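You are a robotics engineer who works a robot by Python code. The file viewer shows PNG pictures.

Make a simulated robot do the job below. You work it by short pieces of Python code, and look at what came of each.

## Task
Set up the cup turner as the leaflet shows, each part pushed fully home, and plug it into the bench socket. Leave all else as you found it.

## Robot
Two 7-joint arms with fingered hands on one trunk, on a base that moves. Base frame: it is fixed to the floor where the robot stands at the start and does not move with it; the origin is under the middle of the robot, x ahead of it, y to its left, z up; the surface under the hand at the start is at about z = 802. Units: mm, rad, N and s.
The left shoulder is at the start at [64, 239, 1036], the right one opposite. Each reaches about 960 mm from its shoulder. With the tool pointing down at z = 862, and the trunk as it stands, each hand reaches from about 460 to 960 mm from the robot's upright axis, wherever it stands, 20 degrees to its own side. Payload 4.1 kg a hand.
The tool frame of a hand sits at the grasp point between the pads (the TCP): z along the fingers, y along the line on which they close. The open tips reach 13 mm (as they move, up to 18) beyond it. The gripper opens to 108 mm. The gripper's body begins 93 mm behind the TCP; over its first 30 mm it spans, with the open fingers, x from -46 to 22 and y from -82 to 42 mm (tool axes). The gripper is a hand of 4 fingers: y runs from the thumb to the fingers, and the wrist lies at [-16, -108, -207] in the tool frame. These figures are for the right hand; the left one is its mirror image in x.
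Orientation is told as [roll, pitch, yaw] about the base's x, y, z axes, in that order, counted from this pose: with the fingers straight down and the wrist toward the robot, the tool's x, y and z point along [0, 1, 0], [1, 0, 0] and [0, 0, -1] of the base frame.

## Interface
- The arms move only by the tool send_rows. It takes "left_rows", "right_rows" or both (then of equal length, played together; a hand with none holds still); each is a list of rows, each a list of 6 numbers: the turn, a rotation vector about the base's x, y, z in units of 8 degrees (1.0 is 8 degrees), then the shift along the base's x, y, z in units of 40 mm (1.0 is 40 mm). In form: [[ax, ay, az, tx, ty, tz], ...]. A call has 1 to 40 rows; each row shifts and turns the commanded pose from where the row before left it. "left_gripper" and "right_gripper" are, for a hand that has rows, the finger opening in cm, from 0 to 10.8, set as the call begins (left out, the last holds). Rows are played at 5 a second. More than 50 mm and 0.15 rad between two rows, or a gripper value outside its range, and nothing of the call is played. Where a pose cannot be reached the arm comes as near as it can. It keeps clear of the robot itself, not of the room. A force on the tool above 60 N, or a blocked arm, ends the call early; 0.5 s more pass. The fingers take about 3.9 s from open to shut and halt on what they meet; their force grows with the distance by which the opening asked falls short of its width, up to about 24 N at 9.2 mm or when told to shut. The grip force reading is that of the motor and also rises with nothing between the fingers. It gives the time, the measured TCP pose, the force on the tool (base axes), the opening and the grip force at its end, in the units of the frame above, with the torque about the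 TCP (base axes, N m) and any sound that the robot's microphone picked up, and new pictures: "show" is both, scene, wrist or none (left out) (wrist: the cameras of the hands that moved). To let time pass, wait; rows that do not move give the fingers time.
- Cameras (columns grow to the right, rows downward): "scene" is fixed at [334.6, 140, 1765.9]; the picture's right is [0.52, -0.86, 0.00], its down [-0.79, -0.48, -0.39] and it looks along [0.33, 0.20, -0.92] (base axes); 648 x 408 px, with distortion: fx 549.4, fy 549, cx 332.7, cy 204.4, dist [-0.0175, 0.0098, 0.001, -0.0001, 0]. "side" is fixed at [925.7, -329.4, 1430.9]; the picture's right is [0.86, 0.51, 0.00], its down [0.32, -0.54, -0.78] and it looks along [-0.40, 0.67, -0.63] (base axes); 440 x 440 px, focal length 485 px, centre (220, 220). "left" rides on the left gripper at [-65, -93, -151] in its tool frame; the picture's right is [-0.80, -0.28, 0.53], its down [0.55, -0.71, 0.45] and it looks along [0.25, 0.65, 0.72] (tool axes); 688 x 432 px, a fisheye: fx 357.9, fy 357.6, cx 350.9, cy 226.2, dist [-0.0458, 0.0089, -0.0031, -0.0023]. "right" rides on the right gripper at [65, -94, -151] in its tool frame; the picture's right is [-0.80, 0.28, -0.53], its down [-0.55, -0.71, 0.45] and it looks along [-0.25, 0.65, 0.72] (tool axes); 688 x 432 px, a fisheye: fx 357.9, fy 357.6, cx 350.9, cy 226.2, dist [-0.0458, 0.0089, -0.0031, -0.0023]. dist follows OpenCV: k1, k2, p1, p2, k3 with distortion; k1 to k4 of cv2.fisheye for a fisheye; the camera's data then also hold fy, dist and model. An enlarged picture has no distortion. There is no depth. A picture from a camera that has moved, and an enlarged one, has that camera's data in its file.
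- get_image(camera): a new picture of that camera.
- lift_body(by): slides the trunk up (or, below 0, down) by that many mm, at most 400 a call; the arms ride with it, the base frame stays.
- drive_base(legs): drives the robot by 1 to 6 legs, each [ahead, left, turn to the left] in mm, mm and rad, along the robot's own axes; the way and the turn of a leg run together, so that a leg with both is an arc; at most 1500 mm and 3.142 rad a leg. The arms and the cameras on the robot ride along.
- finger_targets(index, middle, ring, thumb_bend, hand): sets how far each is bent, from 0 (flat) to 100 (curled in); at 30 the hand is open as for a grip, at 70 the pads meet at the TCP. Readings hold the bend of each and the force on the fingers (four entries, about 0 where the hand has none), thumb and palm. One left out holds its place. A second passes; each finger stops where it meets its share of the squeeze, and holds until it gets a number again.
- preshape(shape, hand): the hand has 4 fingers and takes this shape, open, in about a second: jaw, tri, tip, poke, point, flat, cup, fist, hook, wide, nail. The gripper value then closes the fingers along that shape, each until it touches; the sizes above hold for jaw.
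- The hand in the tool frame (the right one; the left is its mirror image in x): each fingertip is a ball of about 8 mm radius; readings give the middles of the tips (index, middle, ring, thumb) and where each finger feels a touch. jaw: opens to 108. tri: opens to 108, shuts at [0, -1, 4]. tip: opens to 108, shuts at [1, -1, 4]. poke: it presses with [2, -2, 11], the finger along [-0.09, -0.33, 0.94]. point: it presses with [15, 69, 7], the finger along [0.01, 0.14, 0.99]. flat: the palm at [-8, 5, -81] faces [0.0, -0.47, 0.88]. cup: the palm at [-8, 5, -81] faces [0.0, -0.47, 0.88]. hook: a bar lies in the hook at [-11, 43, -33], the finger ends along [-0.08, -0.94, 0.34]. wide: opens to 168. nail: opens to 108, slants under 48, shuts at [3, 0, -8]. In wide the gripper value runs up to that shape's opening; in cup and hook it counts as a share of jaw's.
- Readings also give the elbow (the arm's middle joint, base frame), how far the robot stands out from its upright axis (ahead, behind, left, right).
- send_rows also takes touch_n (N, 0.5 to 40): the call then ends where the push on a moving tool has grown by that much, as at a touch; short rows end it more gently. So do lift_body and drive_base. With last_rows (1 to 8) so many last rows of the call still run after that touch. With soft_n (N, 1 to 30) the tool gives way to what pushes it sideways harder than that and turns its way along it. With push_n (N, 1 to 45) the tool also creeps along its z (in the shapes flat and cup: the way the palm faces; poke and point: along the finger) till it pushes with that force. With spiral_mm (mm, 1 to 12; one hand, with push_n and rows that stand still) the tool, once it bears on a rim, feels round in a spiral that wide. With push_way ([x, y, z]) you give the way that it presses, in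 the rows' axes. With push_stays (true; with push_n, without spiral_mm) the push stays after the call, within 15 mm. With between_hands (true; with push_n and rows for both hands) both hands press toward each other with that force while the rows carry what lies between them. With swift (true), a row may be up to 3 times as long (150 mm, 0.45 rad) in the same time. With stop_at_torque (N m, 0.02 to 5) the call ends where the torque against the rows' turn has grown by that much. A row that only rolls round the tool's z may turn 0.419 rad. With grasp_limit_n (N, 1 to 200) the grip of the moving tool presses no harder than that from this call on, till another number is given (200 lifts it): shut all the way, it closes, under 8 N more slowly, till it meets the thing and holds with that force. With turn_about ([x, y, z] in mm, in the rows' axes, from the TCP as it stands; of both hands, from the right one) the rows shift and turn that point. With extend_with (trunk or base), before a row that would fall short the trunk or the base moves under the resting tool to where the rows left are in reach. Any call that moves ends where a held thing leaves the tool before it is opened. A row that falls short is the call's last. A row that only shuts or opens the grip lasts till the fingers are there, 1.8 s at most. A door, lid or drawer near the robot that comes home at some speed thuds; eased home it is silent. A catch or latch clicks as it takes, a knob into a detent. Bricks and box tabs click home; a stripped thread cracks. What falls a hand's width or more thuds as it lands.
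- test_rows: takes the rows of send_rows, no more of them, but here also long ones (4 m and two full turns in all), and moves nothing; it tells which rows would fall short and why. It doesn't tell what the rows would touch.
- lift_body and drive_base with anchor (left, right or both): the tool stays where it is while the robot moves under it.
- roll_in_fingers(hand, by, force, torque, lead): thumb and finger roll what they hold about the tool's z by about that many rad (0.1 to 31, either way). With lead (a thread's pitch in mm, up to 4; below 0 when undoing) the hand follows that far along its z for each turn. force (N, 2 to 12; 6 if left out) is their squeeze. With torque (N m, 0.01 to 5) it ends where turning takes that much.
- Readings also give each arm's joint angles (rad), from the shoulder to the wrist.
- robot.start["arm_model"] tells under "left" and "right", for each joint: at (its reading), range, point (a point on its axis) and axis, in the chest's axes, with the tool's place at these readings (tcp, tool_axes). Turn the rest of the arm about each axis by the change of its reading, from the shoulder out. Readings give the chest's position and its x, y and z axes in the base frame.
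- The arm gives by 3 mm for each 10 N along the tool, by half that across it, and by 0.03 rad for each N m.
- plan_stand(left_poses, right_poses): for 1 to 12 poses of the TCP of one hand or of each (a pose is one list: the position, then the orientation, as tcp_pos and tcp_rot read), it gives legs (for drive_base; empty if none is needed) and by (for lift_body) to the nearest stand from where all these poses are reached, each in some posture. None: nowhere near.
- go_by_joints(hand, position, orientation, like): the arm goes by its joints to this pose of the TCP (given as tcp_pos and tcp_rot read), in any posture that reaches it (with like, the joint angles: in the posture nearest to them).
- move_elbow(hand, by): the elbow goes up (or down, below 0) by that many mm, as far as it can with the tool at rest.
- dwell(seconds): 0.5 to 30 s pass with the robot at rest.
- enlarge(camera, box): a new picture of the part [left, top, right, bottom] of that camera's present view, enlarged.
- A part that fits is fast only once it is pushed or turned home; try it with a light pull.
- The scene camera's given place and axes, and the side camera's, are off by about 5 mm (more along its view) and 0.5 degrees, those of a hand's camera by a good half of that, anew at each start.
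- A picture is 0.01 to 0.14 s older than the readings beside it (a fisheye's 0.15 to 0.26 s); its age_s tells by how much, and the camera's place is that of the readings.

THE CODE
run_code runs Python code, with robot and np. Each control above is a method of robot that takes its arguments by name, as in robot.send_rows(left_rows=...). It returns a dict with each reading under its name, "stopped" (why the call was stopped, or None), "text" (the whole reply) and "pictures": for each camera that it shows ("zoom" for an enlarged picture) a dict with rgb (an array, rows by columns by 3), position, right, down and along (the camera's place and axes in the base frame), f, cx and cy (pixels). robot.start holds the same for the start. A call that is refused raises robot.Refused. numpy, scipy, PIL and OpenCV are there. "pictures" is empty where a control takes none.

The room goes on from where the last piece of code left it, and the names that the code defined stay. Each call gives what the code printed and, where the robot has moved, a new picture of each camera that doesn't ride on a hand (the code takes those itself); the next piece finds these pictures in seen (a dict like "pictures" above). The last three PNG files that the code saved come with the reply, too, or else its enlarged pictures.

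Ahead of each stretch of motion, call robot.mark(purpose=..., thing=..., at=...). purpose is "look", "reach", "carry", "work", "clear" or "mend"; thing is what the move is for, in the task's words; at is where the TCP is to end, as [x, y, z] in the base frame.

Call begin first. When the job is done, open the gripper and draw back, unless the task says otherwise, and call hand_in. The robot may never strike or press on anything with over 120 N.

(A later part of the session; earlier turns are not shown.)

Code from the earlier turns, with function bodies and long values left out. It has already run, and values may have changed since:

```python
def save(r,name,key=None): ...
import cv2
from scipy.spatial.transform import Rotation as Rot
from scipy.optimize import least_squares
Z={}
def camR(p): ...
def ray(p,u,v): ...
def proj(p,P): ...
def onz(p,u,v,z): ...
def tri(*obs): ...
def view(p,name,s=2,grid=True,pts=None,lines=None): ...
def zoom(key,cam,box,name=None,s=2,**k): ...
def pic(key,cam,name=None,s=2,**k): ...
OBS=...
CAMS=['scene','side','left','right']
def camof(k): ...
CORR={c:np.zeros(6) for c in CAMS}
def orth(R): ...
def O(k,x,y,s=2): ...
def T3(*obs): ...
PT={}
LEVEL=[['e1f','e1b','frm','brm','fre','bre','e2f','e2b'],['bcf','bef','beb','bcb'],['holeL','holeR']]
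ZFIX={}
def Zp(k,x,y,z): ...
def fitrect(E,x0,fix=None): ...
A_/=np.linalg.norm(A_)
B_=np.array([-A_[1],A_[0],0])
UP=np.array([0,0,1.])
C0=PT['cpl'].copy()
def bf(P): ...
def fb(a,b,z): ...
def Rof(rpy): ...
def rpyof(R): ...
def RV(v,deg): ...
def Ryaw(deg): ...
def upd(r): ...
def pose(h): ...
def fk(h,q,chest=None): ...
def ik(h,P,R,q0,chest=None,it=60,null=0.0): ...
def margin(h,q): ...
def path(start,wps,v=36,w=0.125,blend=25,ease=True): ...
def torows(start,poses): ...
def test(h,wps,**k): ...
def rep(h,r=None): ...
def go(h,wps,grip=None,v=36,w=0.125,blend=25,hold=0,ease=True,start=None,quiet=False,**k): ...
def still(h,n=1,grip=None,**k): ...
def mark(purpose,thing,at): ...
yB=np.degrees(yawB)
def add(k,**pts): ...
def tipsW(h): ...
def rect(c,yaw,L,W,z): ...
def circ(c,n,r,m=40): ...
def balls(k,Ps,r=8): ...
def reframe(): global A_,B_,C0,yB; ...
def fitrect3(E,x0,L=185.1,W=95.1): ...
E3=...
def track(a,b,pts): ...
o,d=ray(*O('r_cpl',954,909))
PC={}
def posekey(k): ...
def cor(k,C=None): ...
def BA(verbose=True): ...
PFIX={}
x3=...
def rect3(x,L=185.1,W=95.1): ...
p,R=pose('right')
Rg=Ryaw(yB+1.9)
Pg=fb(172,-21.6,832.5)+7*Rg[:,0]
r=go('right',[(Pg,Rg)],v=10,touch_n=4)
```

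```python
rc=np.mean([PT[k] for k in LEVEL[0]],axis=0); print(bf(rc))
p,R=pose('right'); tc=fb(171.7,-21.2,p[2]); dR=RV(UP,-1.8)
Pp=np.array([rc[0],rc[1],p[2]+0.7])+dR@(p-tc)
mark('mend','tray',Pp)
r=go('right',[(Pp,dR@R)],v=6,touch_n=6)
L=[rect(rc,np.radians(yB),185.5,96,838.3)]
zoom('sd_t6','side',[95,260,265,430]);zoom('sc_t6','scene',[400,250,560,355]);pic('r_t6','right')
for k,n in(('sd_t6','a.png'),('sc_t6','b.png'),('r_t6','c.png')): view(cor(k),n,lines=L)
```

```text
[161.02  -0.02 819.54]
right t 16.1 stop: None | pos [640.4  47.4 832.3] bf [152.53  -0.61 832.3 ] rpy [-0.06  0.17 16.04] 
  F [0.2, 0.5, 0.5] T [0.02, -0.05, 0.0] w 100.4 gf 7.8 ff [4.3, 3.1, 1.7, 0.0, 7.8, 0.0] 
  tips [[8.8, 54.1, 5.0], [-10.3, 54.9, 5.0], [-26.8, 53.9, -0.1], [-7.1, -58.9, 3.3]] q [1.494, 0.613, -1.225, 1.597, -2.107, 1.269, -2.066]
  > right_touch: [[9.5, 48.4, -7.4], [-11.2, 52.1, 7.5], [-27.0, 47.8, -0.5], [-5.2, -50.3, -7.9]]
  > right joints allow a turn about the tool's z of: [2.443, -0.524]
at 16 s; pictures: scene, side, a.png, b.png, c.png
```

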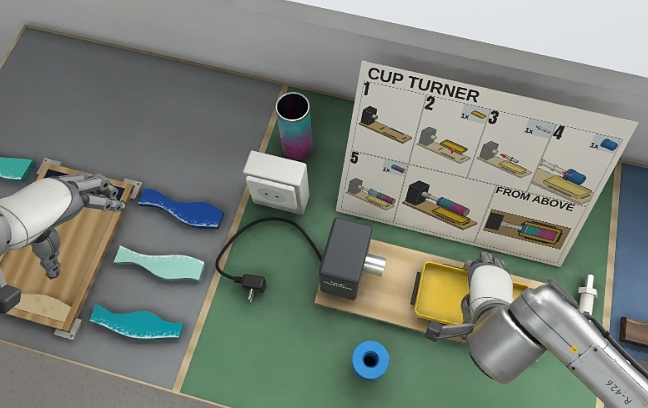

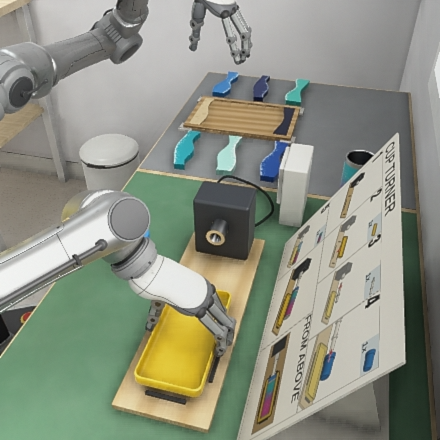

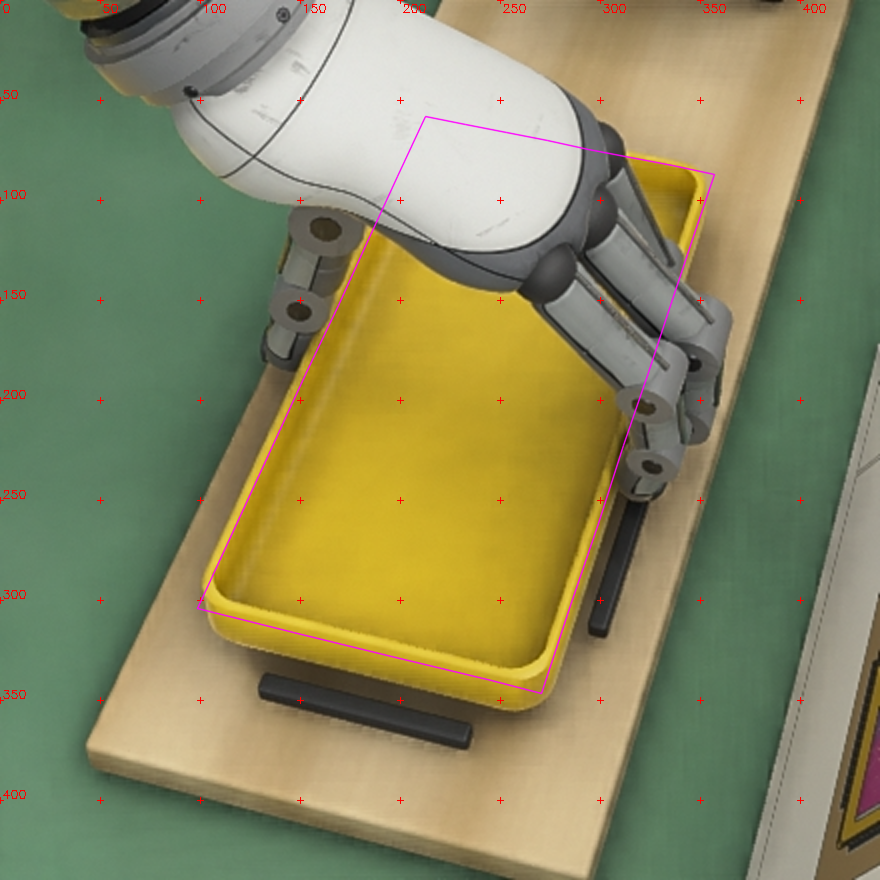

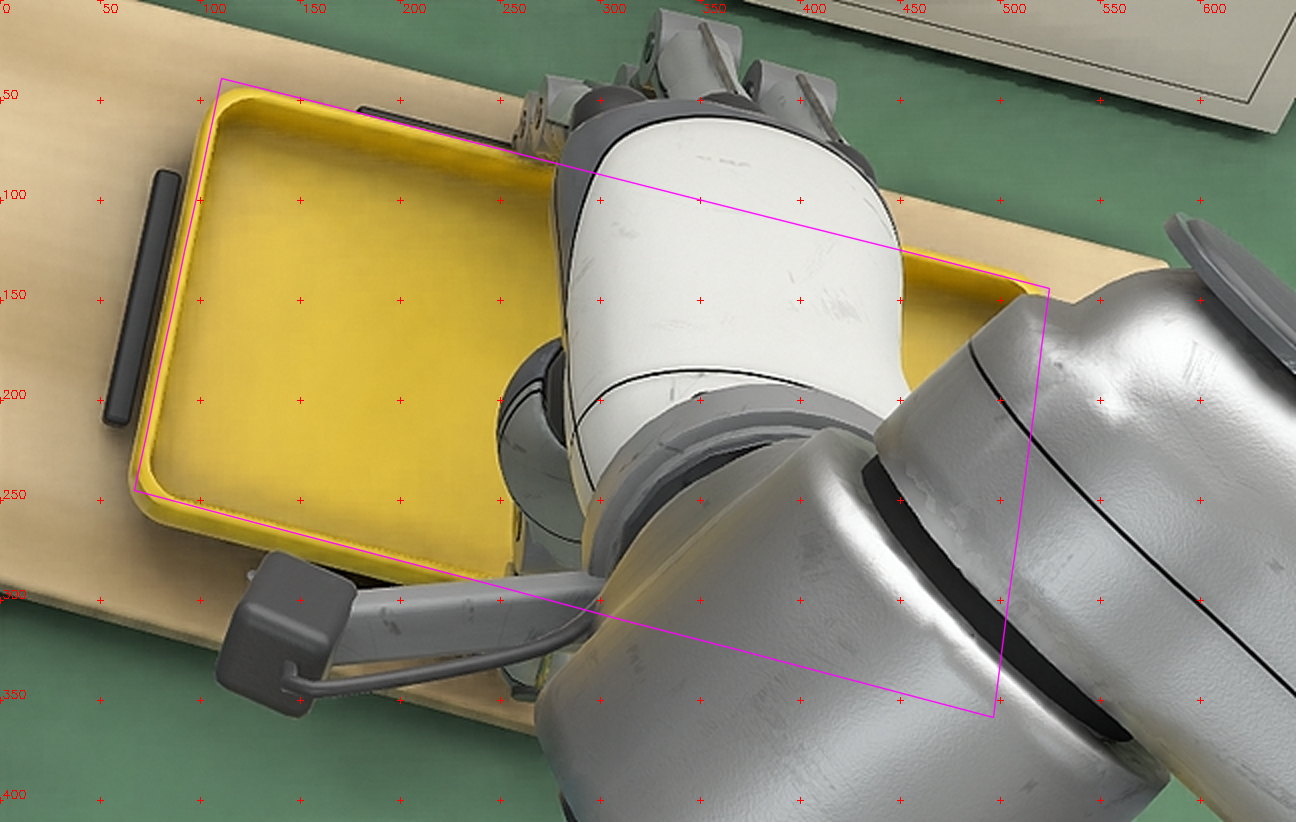

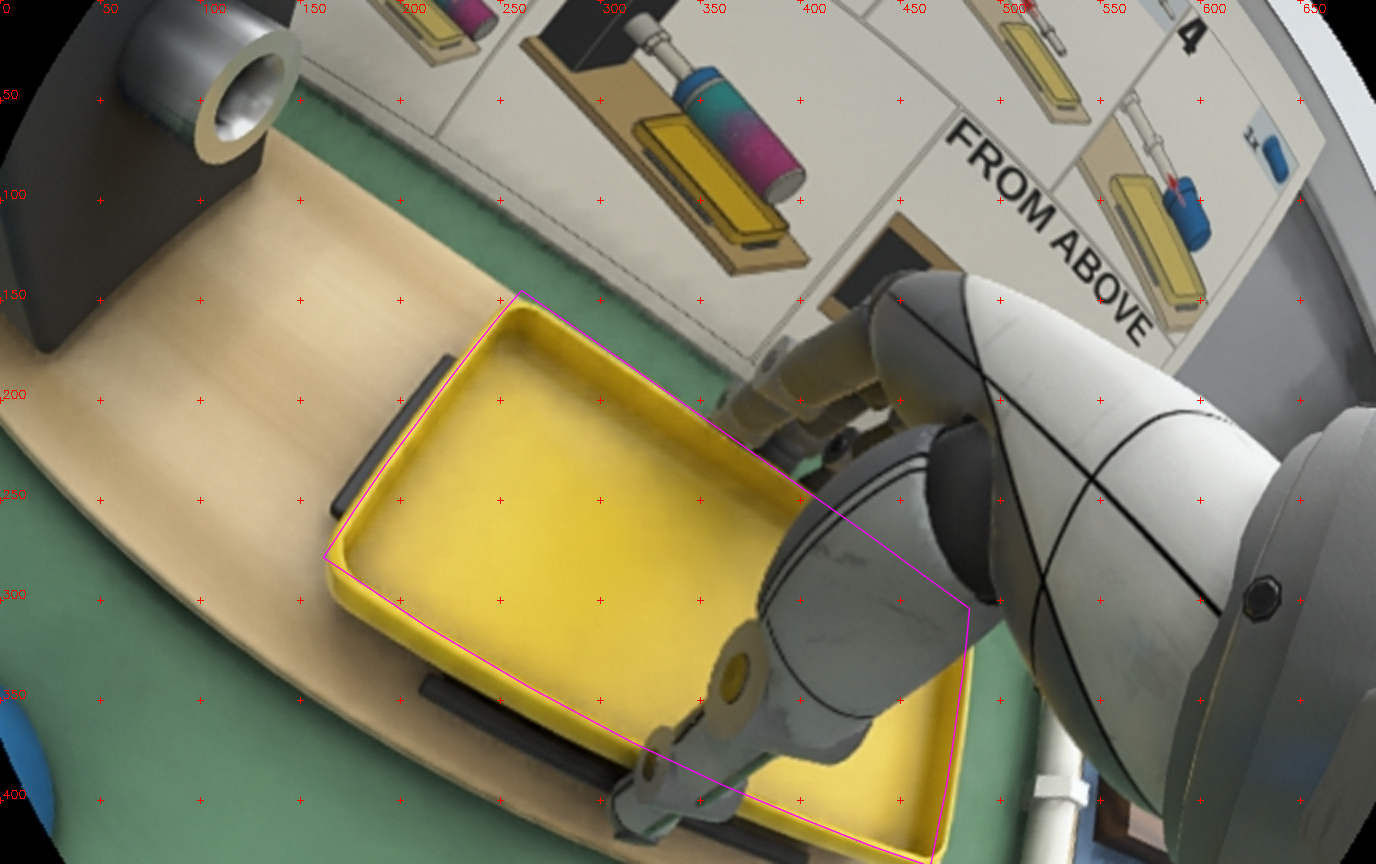

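```python
p,R=pose('right'); Pp=p+1.2*A_+0.8*B_-1.2*UP
mark('carry','tray',Pp)
r=go('right',[(Pp,RV(UP,-0.3)@R)],v=6)
mark('clear','tray',Pp)
still('right',1,grip=10.8)
L=[rect(rc,np.radians(yB),185.5,96,831.5)]
zoom('sd_t7','side',[95,260,265,430]);zoom('sc_t7','scene',[400,250,560,355]);pic('r_t7','right')
for k,n in(('sd_t7','a.png'),('sc_t7','b.png'),('r_t7','c.png')): view(cor(k),n,lines=L)
```

```text
right t 16.8 stop: None | pos [640.5  47.  831.8] bf [152.94  -0.63 831.8 ] rpy [-0.06  0.11 15.7 ] 
  F [-0.5, 0.8, 1.3] T [0.02, -0.13, 0.04] w 97.8 gf 7.8 ff [3.9, 4.1, 1.8, 0.0, 7.4, 0.1] 
  tips [[8.8, 54.1, 5.0], [-8.8, 53.1, 3.6], [-26.8, 53.9, -0.1], [-6.1, -56.9, 2.1]] q [1.494, 0.613, -1.225, 1.597, -2.11, 1.271, -2.061]
  > right_touch: [[8.8, 47.8, -5.7], [-11.0, 51.5, 9.2], [-27.4, 48.0, 0.6], [-6.4, -49.5, -8.7]]
  > right joints allow a turn about the tool's z of: [2.443, -0.524]
right t 18.2 stop: None | pos [641.9  46.  830.7] bf [154.28   0.45 830.7 ] rpy [-0.06  0.34 15.53] 
  F [-0.4, 0.2, -0.4] T [0.01, 0.01, 0.01] w 103.8 gf 0.1 ff [0.0, 0.1, 0.0, 0.0, 0.1, 0.0] 
  tips [[9.6, 59.7, 3.4], [-8.8, 60.8, 2.7], [-26.9, 62.0, 0.4], [-6.9, -60.9, 2.3]] q [1.494, 0.611, -1.225, 1.593, -2.108, 1.272, -2.061]
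  > left_mean force: [-0.2, -0.12, 0.27]
  > right_mean force: [-0.03, 0.36, 0.65]
  > right joints allow a turn about the tool's z of: [2.443, -0.524]
at 18 s; pictures: scene, side, a.png, b.png, c.png
```

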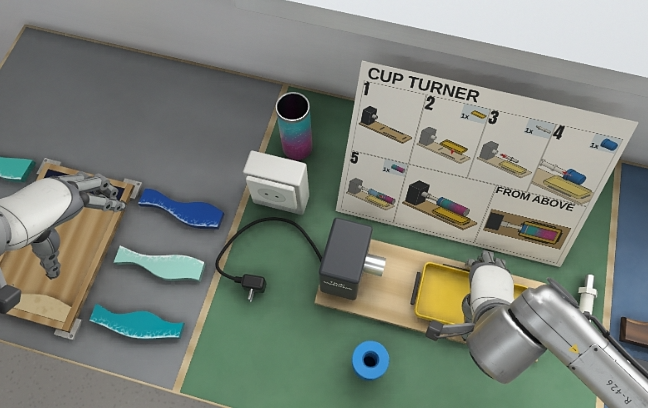

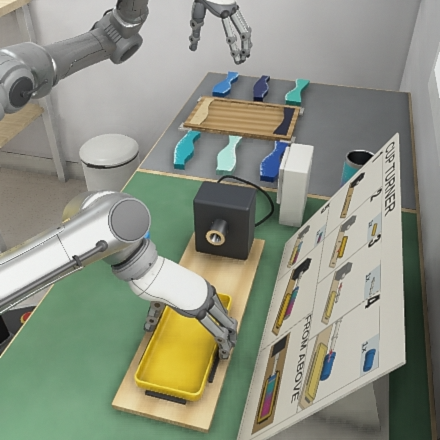

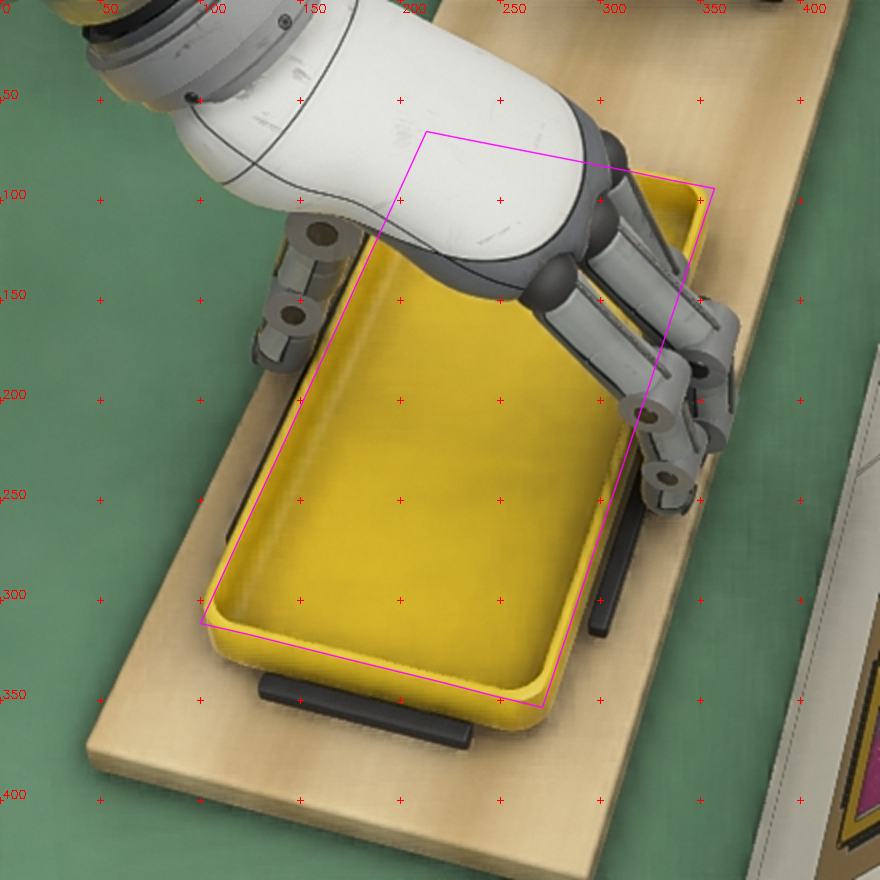

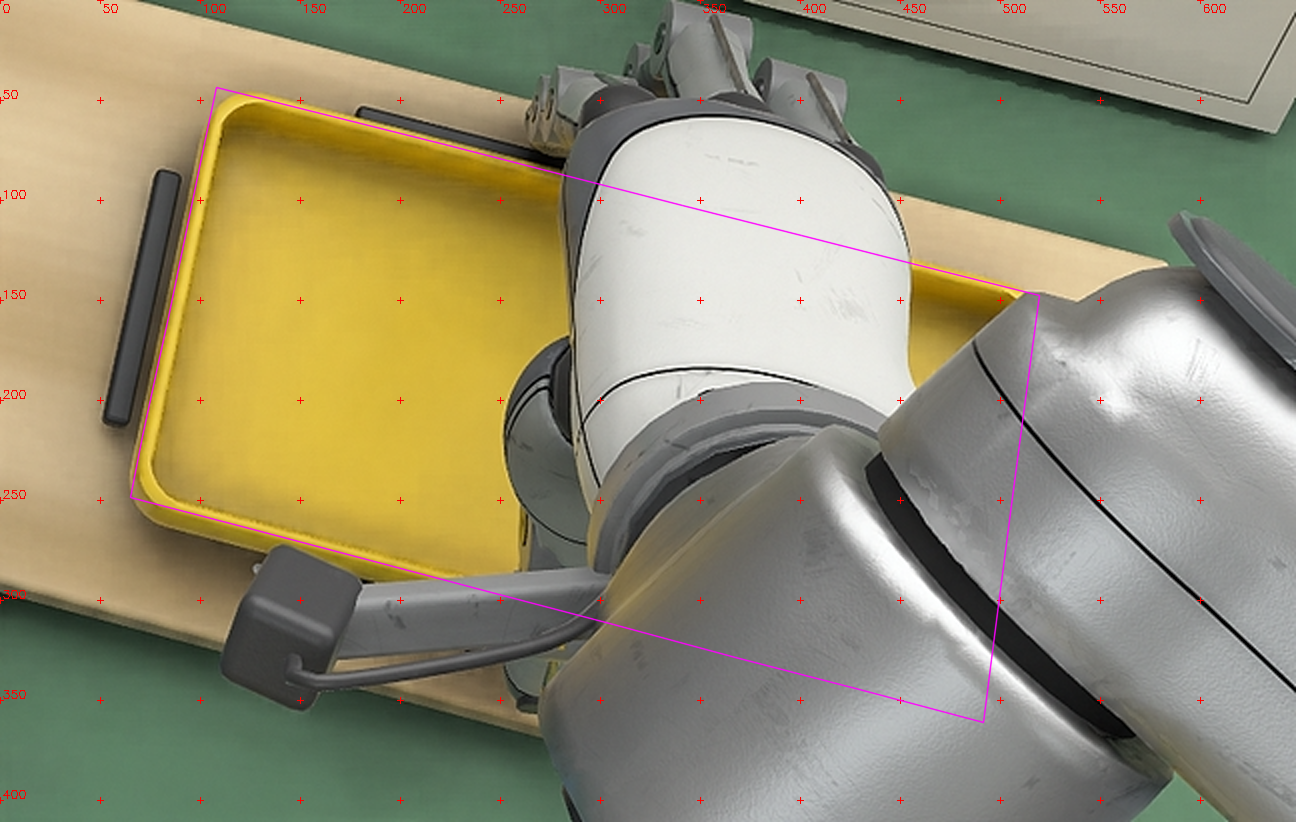

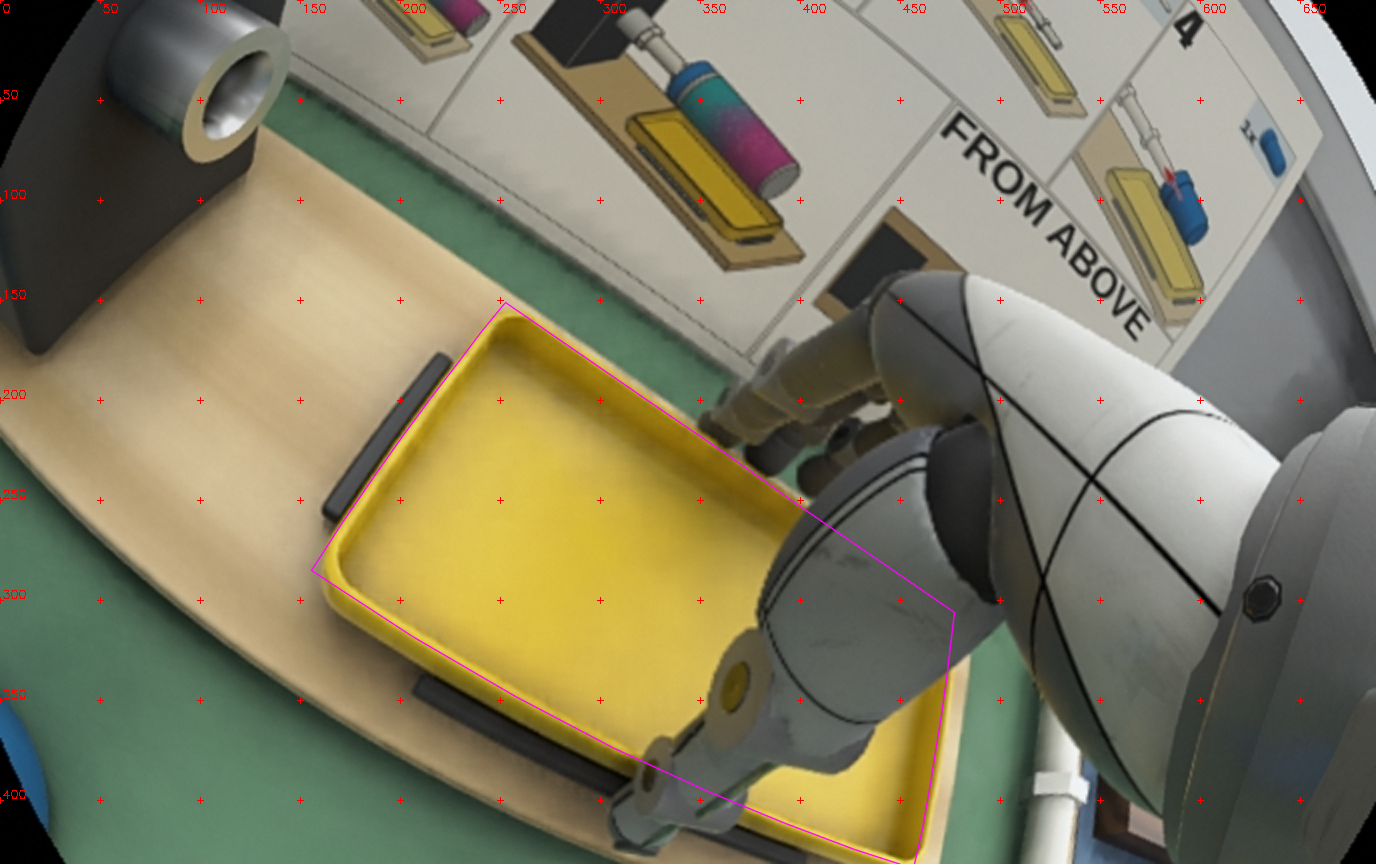

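```python
for q in [(908,170),(886,175),(930,178),(902,236),(899,262),(862,280),(927,290),(850,385),(916,392),(879,402),(876,428),(858,572),(826,558),(893,568)]:
    print(q,bf(Zp('sc_t1',*q,817.5)))
print('wood',bf(Zp('sc_t1',1061,378,803.5)),bf(Zp('sc_t1',1053,492,803.5)),'dark plate',bf(Zp('sc_t1',1048,565,803.5)))
def onplane(o_,c,n):
    o,d=ray(*o_); return o+d*((c-o)@n)/(d@n)
print('cpl hole',[bf(onplane(O('r_cpl',*q),C0,A_)) for q in[(985,796),(848,940),(930,1026),(1064,875)]])
print('cpl out',[bf(onplane(O('r_cpl',*q),C0,A_)) for q in[(995,727),(779,950),(905,1082),(1114,850)]])
print('motor',[bf(Zp('sc_motor',*q,925)) for q in[(305,50),(598,125),(485,555),(190,475)]], T3(('sd_motor',568,320),('sc_motor',578,131),('r_motor',865,400)))
print('foam top',[bf(Zp('sd_foam',*q,880))-bf(PT['foam']) for q in[(228,278),(594,238),(430,139),(385,380),(325,262),(496,243)]])
fo=PT['foam']
view(cor('sd_foam'),'a.png',lines=[circ(fo,UP,26),circ(fo,UP,12),circ(fo-[0,0,18],UP,26),circ([*fo[:2],810],UP,24),circ([*fo[:2],803.5],UP,21)])
zoom('sc_tum','scene',[240,85,350,165]); tu=PT['tum']
for k,n in(('sc_tum','b.png'),('l_sock','c.png')): view(cor(k),n,lines=[circ(tu,UP,28),circ(tu,UP,24.5),circ([*tu[:2],806],UP,28)])
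```

```text
(908, 170) [357.36 103.51 817.5 ]
(886, 175) [349.79  99.55 817.5 ]
(930, 178) [365.33 102.55 817.5 ]
(902, 236) [357.33  78.17 817.5 ]
(899, 262) [357.1   68.26 817.5 ]
(862, 280) [344.86  58.21 817.5 ]
(927, 290) [367.63  60.56 817.5 ]
(850, 385) [344.17  19.22 817.5 ]
(916, 392) [366.85  22.75 817.5 ]
(879, 402) [354.57  15.83 817.5 ]
(876, 428) [354.36   6.39 817.5 ]
(858, 572) [352.73 -44.77 817.5 ]
(826, 558) [341.67 -42.9  817.5 ]
(893, 568) [364.22 -40.31 817.5 ]
wood [422.27  45.52 803.5 ] [422.07   3.95 803.5 ] dark plate [421.98 -21.96 803.5 ]
cpl hole [array([  0.  ,   3.91, 899.04]), array([ -0.  ,  -9.6 , 891.19]), array([  0.  ,  -3.8 , 879.73]), array([ -0.  ,  11.12, 888.93])]
cpl out [array([  0.  ,   5.42, 904.47]), array([  0.  , -15.03, 892.7 ]), array([  0.  ,  -6.93, 875.17]), array([ -0.  ,  16.77, 889.34])]
motor [array([-98.56,  52.32, 925.  ]), array([-32.36,  51.88, 925.  ]), array([-33.01, -47.39, 925.  ]), array([-97.16, -46.77, 925.  ])] (array([634.02, 241.42, 934.23]), array([0.1 , 0.16, 0.23]))
foam top [array([ 13.04, -25.13,  -0.04]), array([-10.71,  27.02,  -0.04]), array([-26.96,  -7.88,  -0.04]), array([28.85,  8.34, -0.04]), array([  5.58, -11.92,  -0.04]), array([-5.6 , 12.44, -0.04])]
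at 18 s; pictures: a.png, b.png, c.png
```

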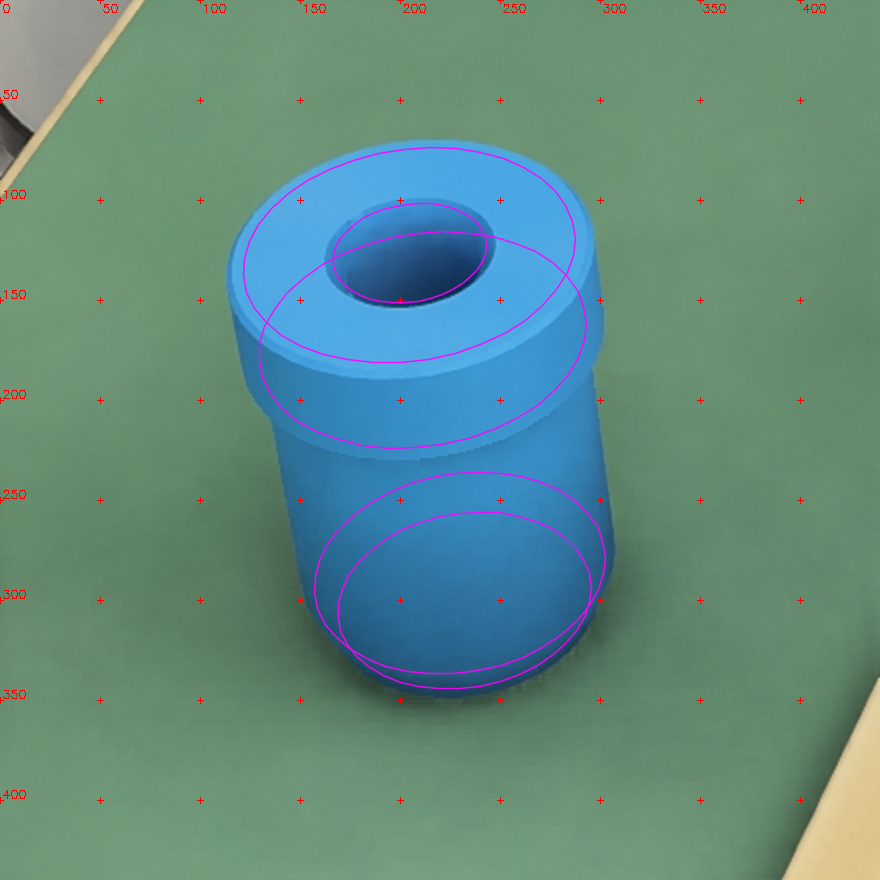

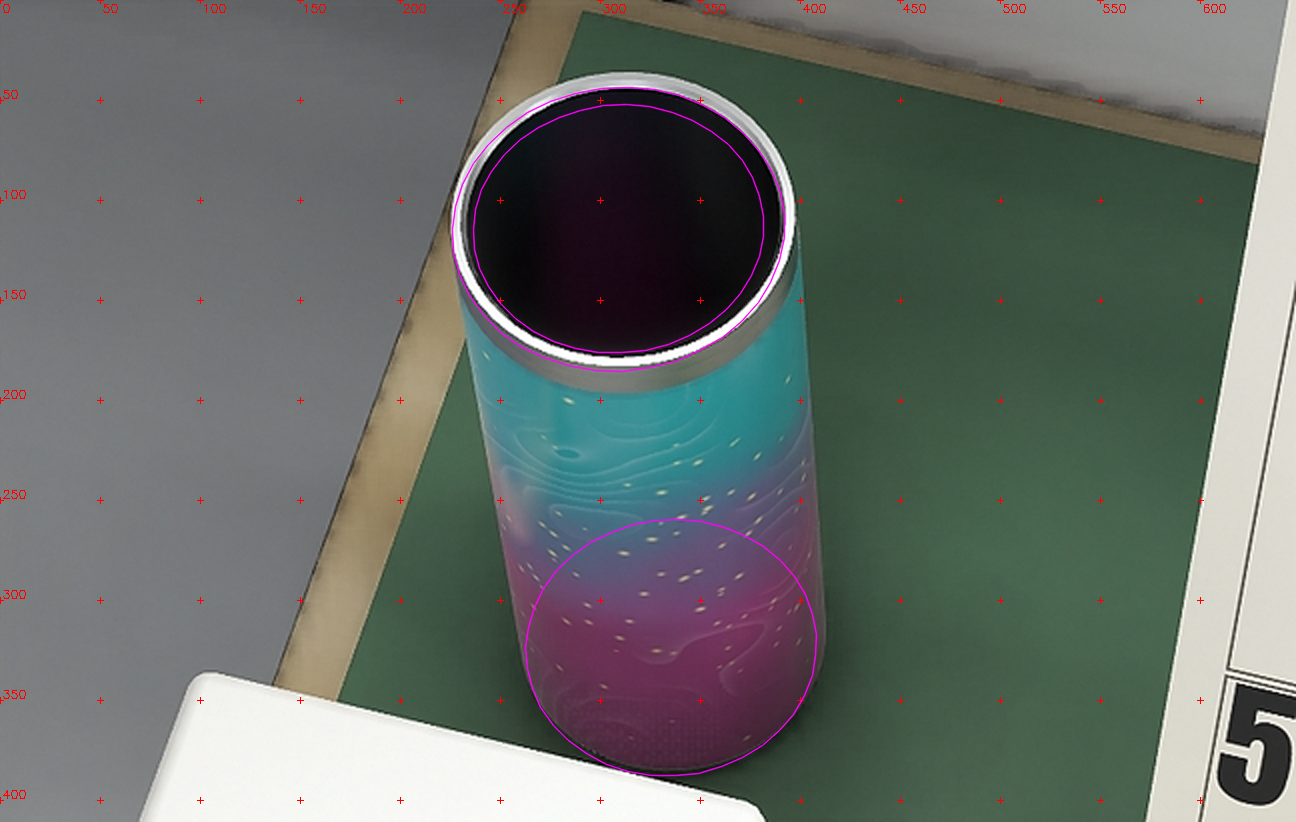

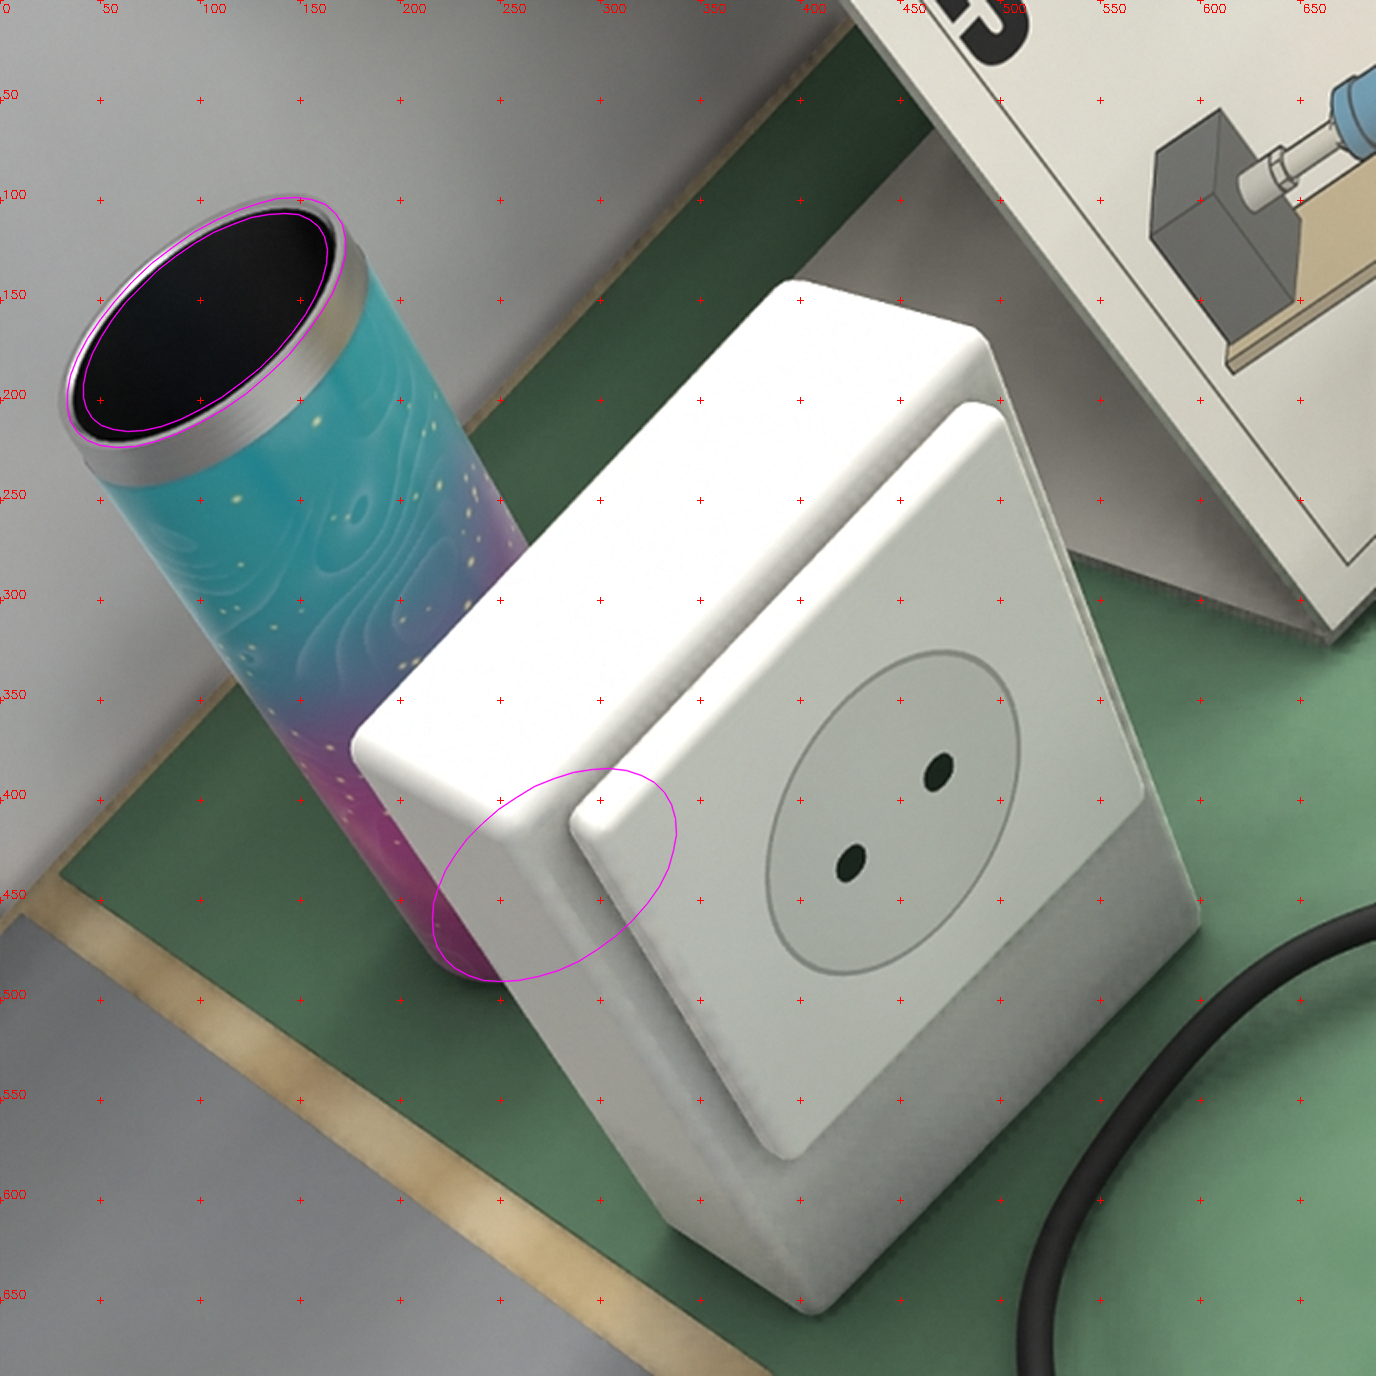

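```python
p,R=pose('right')
Rr=Ryaw(yB-91.8); Pr=fb(355.9,43,819.5)
wps=[(p+[0,0,55],R),(fb(260,10,900),Ryaw(yB-40)),(Pr+[0,0,65],Rr)]
test('right',wps+[(Pr,Rr)])
mark('reach','rod',Pr)
go('right',wps,blend=25)
upd(robot.preshape(shape='tri',hand='right')); rep('right')
pic('r_r1','right','a.png'); zoom('sc_r1','scene',[400,230,648,390],'b.png')
```

```text
every row is in reach
right fingertips at the last pose, as now bent (base frame): [[760.0, -193.0, 817.0], [743.0, -198.0, 817.0], [726.0, -203.0, 821.0], [715.0, -79.0, 818.0]]
right t 21.8 stop: None | pos [ 735.9 -135.9  885.1] bf [354.84  41.69 885.1 ] rpy [ -0.4   -0.34 -75.86] 
  F [-1.2, 0.1, 0.2] T [0.03, -0.03, -0.04] w 105.4 gf 0.0 ff [0.0, 0.0, 0.0, 0.0, 0.0, 0.0] 
  tips [[7.7, 61.9, 4.1], [-10.4, 61.4, 4.0], [-26.9, 62.0, 0.4], [-6.9, -60.9, 2.3]] q [1.719, 0.55, -1.51, 0.967, -1.869, 1.833, -1.143]
  > right joints allow a turn about the tool's z of: [0.698, -1.745]
right t 22.7 stop: None | pos [ 736.1 -136.1  885.2] bf [355.08  41.83 885.2 ] rpy [ -0.23  -0.46 -75.86] 
  F [-0.2, -0.3, -0.8] T [0.0, -0.01, -0.04] w 104.9 gf 0.0 ff [0.0, 0.0, 0.0, 0.1, 0.0, 0.0] 
  tips [[8.6, 62.2, 4.2], [-8.2, 61.1, 4.8], [-27.0, -8.4, -54.7], [-6.9, -60.9, 2.3]] q [1.719, 0.55, -1.508, 0.969, -1.871, 1.833, -1.143]
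at 23 s; pictures: scene, side, a.png, b.png
```

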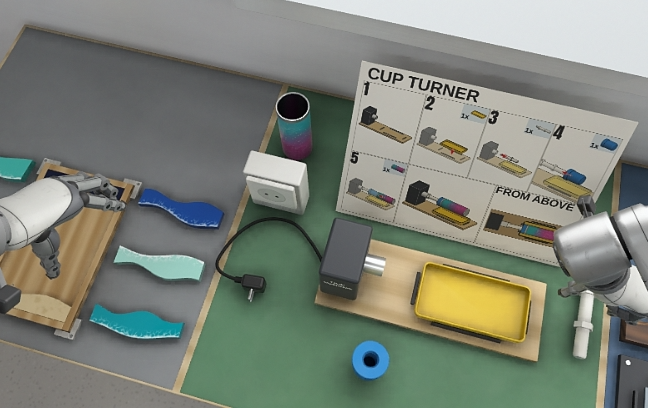

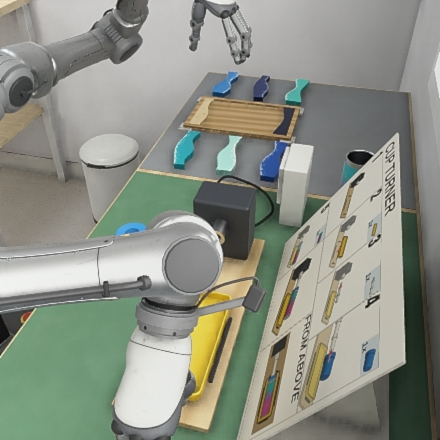

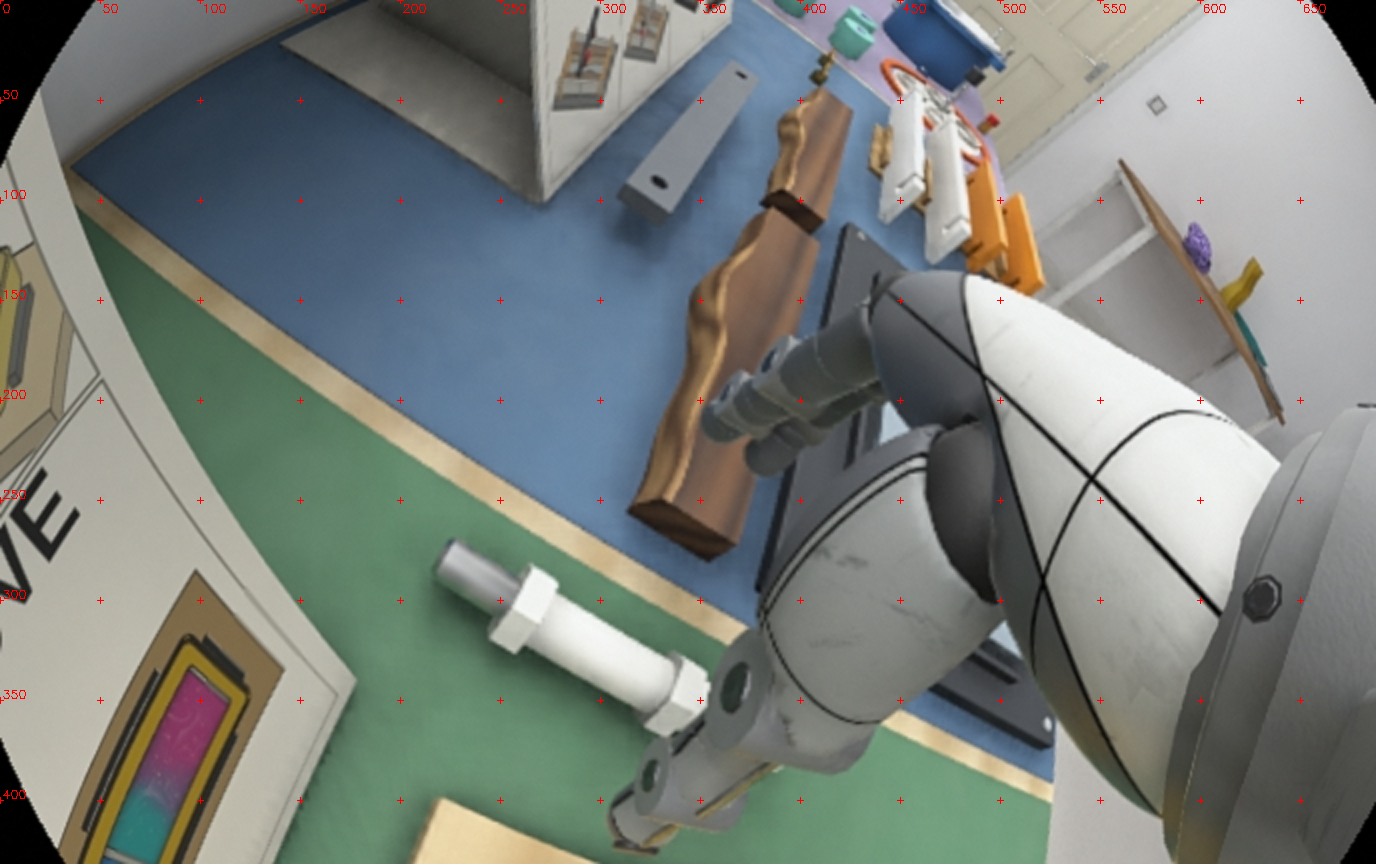

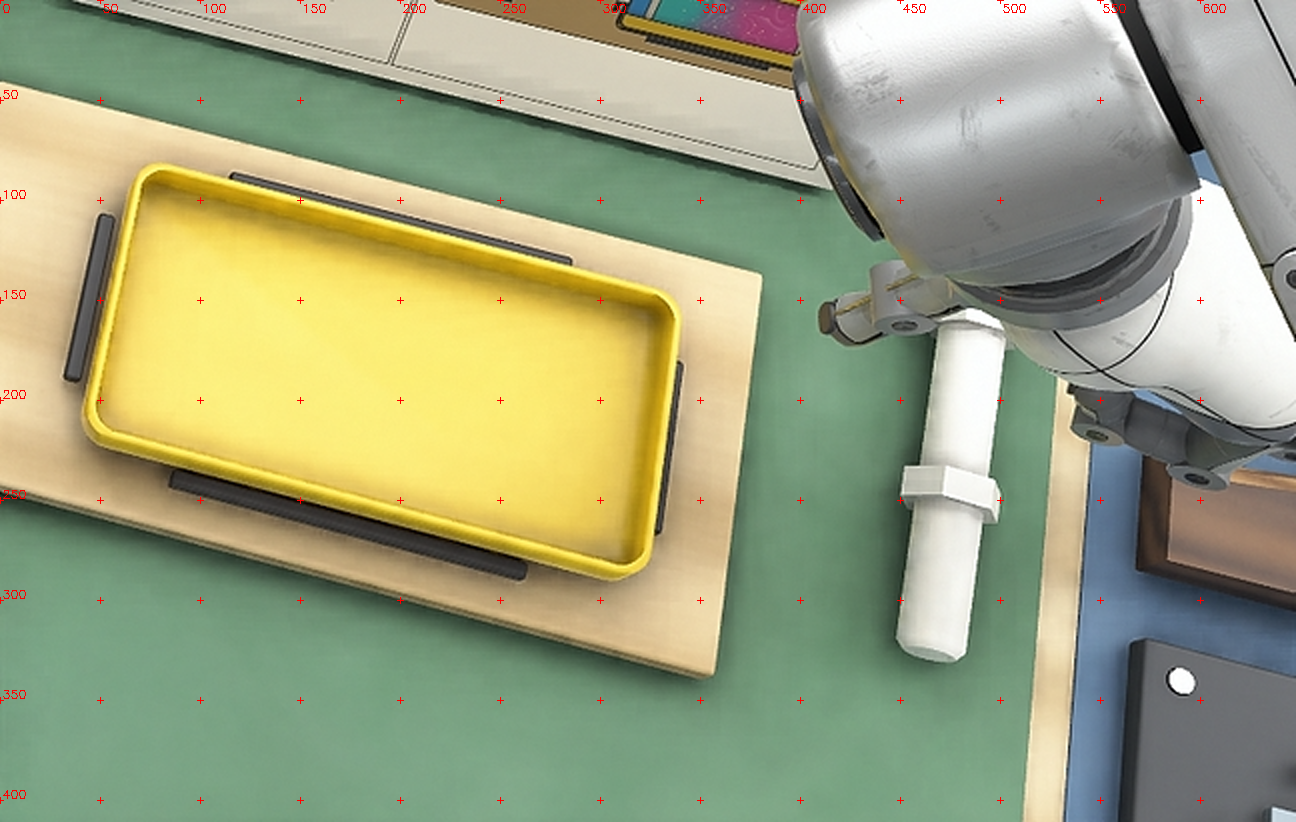

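```python
add('r_r1',leafBR=(357,682),leafBRi=(337,693),beb=(440,797),wood1=(663,500),h1=(533,565),h2=(558,580),h3=(510,609),h4=(536,625),h5=(489,636),h6=(515,652))
add('sc_rod',h1=(712,301),h2=(706,357),h3=(618,274),h4=(611,331),h5=(532,280),h6=(527,336))
add('sc_r1',beb=(763,274),bef=(715,675))
OBS.pop('wood1')
BA(False); reframe()
for k in ['h1','h2','h3','h4','h5','h6','beb','leafBR']: print(k,bf(PT[k]),T3(*OBS[k])[1])
def cyl(k,P0,P1,r):
    o=cor(k)['position']; u=(P1-P0)/np.linalg.norm(P1-P0); d=o-P0; d-=u*(d@u); D=np.linalg.norm(d); d/=D; s=np.cross(u,d)
    out=[circ(P0,u,r),circ(P1,u,r)]
    if D>r:
        for sg in(1,-1):
            off=r*(r/D*d+sg*np.sqrt(1-(r/D)**2)*s); out.append(np.linspace(P0+off,P1+off,10))
    return out
def rodlines(k,H,u):  # H: centre of hex-1 face at the spigot, u toward the spigot
    return cyl(k,H,H+28*u,8)+cyl(k,H-10*u,H-62*u,11.2)+cyl(k,H-72*u,H-119*u,11.2)
u=RV(UP,-1.8)@B_; H=(PT['h1']+PT['h3'])/2; H[2]=PT['h5'][2]; print(bf(H))
zoom('r_r1z','right',[200,250,370,385])
for k,n in(('r_r1z','a.png'),('sc_t1','b.png')): view(cor(k),n,lines=rodlines(k,H,u))
```

```text
{'scene': array([ 4.19, -1.23,  3.05, -0.22,  3.91,  7.34]), 'side': array([-1.33, -2.48,  1.53, -3.6 , -6.5 ,  3.66]), 'left': array([ 4.29,  1.58, -5.43,  1.51,  0.49,  1.42]), 'right': array([ 0.26, -0.56, -1.27, -4.93, -1.18,  0.7 ])} rms 0.37175326244007645
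yB 15.686073721056632 C0 [598.39 193.11 890.42] board z 813.8305921915987
h1 [367.09  75.6  829.84] [0.34 0.34]
h2 [367.21  65.8  829.22] [0.42 0.42]
h3 [350.52  76.24 829.29] [0.57 0.57]
h4 [350.53  66.28 828.43] [0.6 0.6]
h5 [342.88  76.51 815.37] [0.47 0.47]
h6 [342.65  66.36 815.41] [0.21 0.21]
beb [287.26  69.52 813.62] [0.25 0.35 0.4  0.42 0.1 ]
leafBR [308.95 108.27 807.7 ] [0.65 0.36 0.35 0.25 0.52]
[358.81  75.92 815.37]
at 23 s; pictures: a.png, b.png
```

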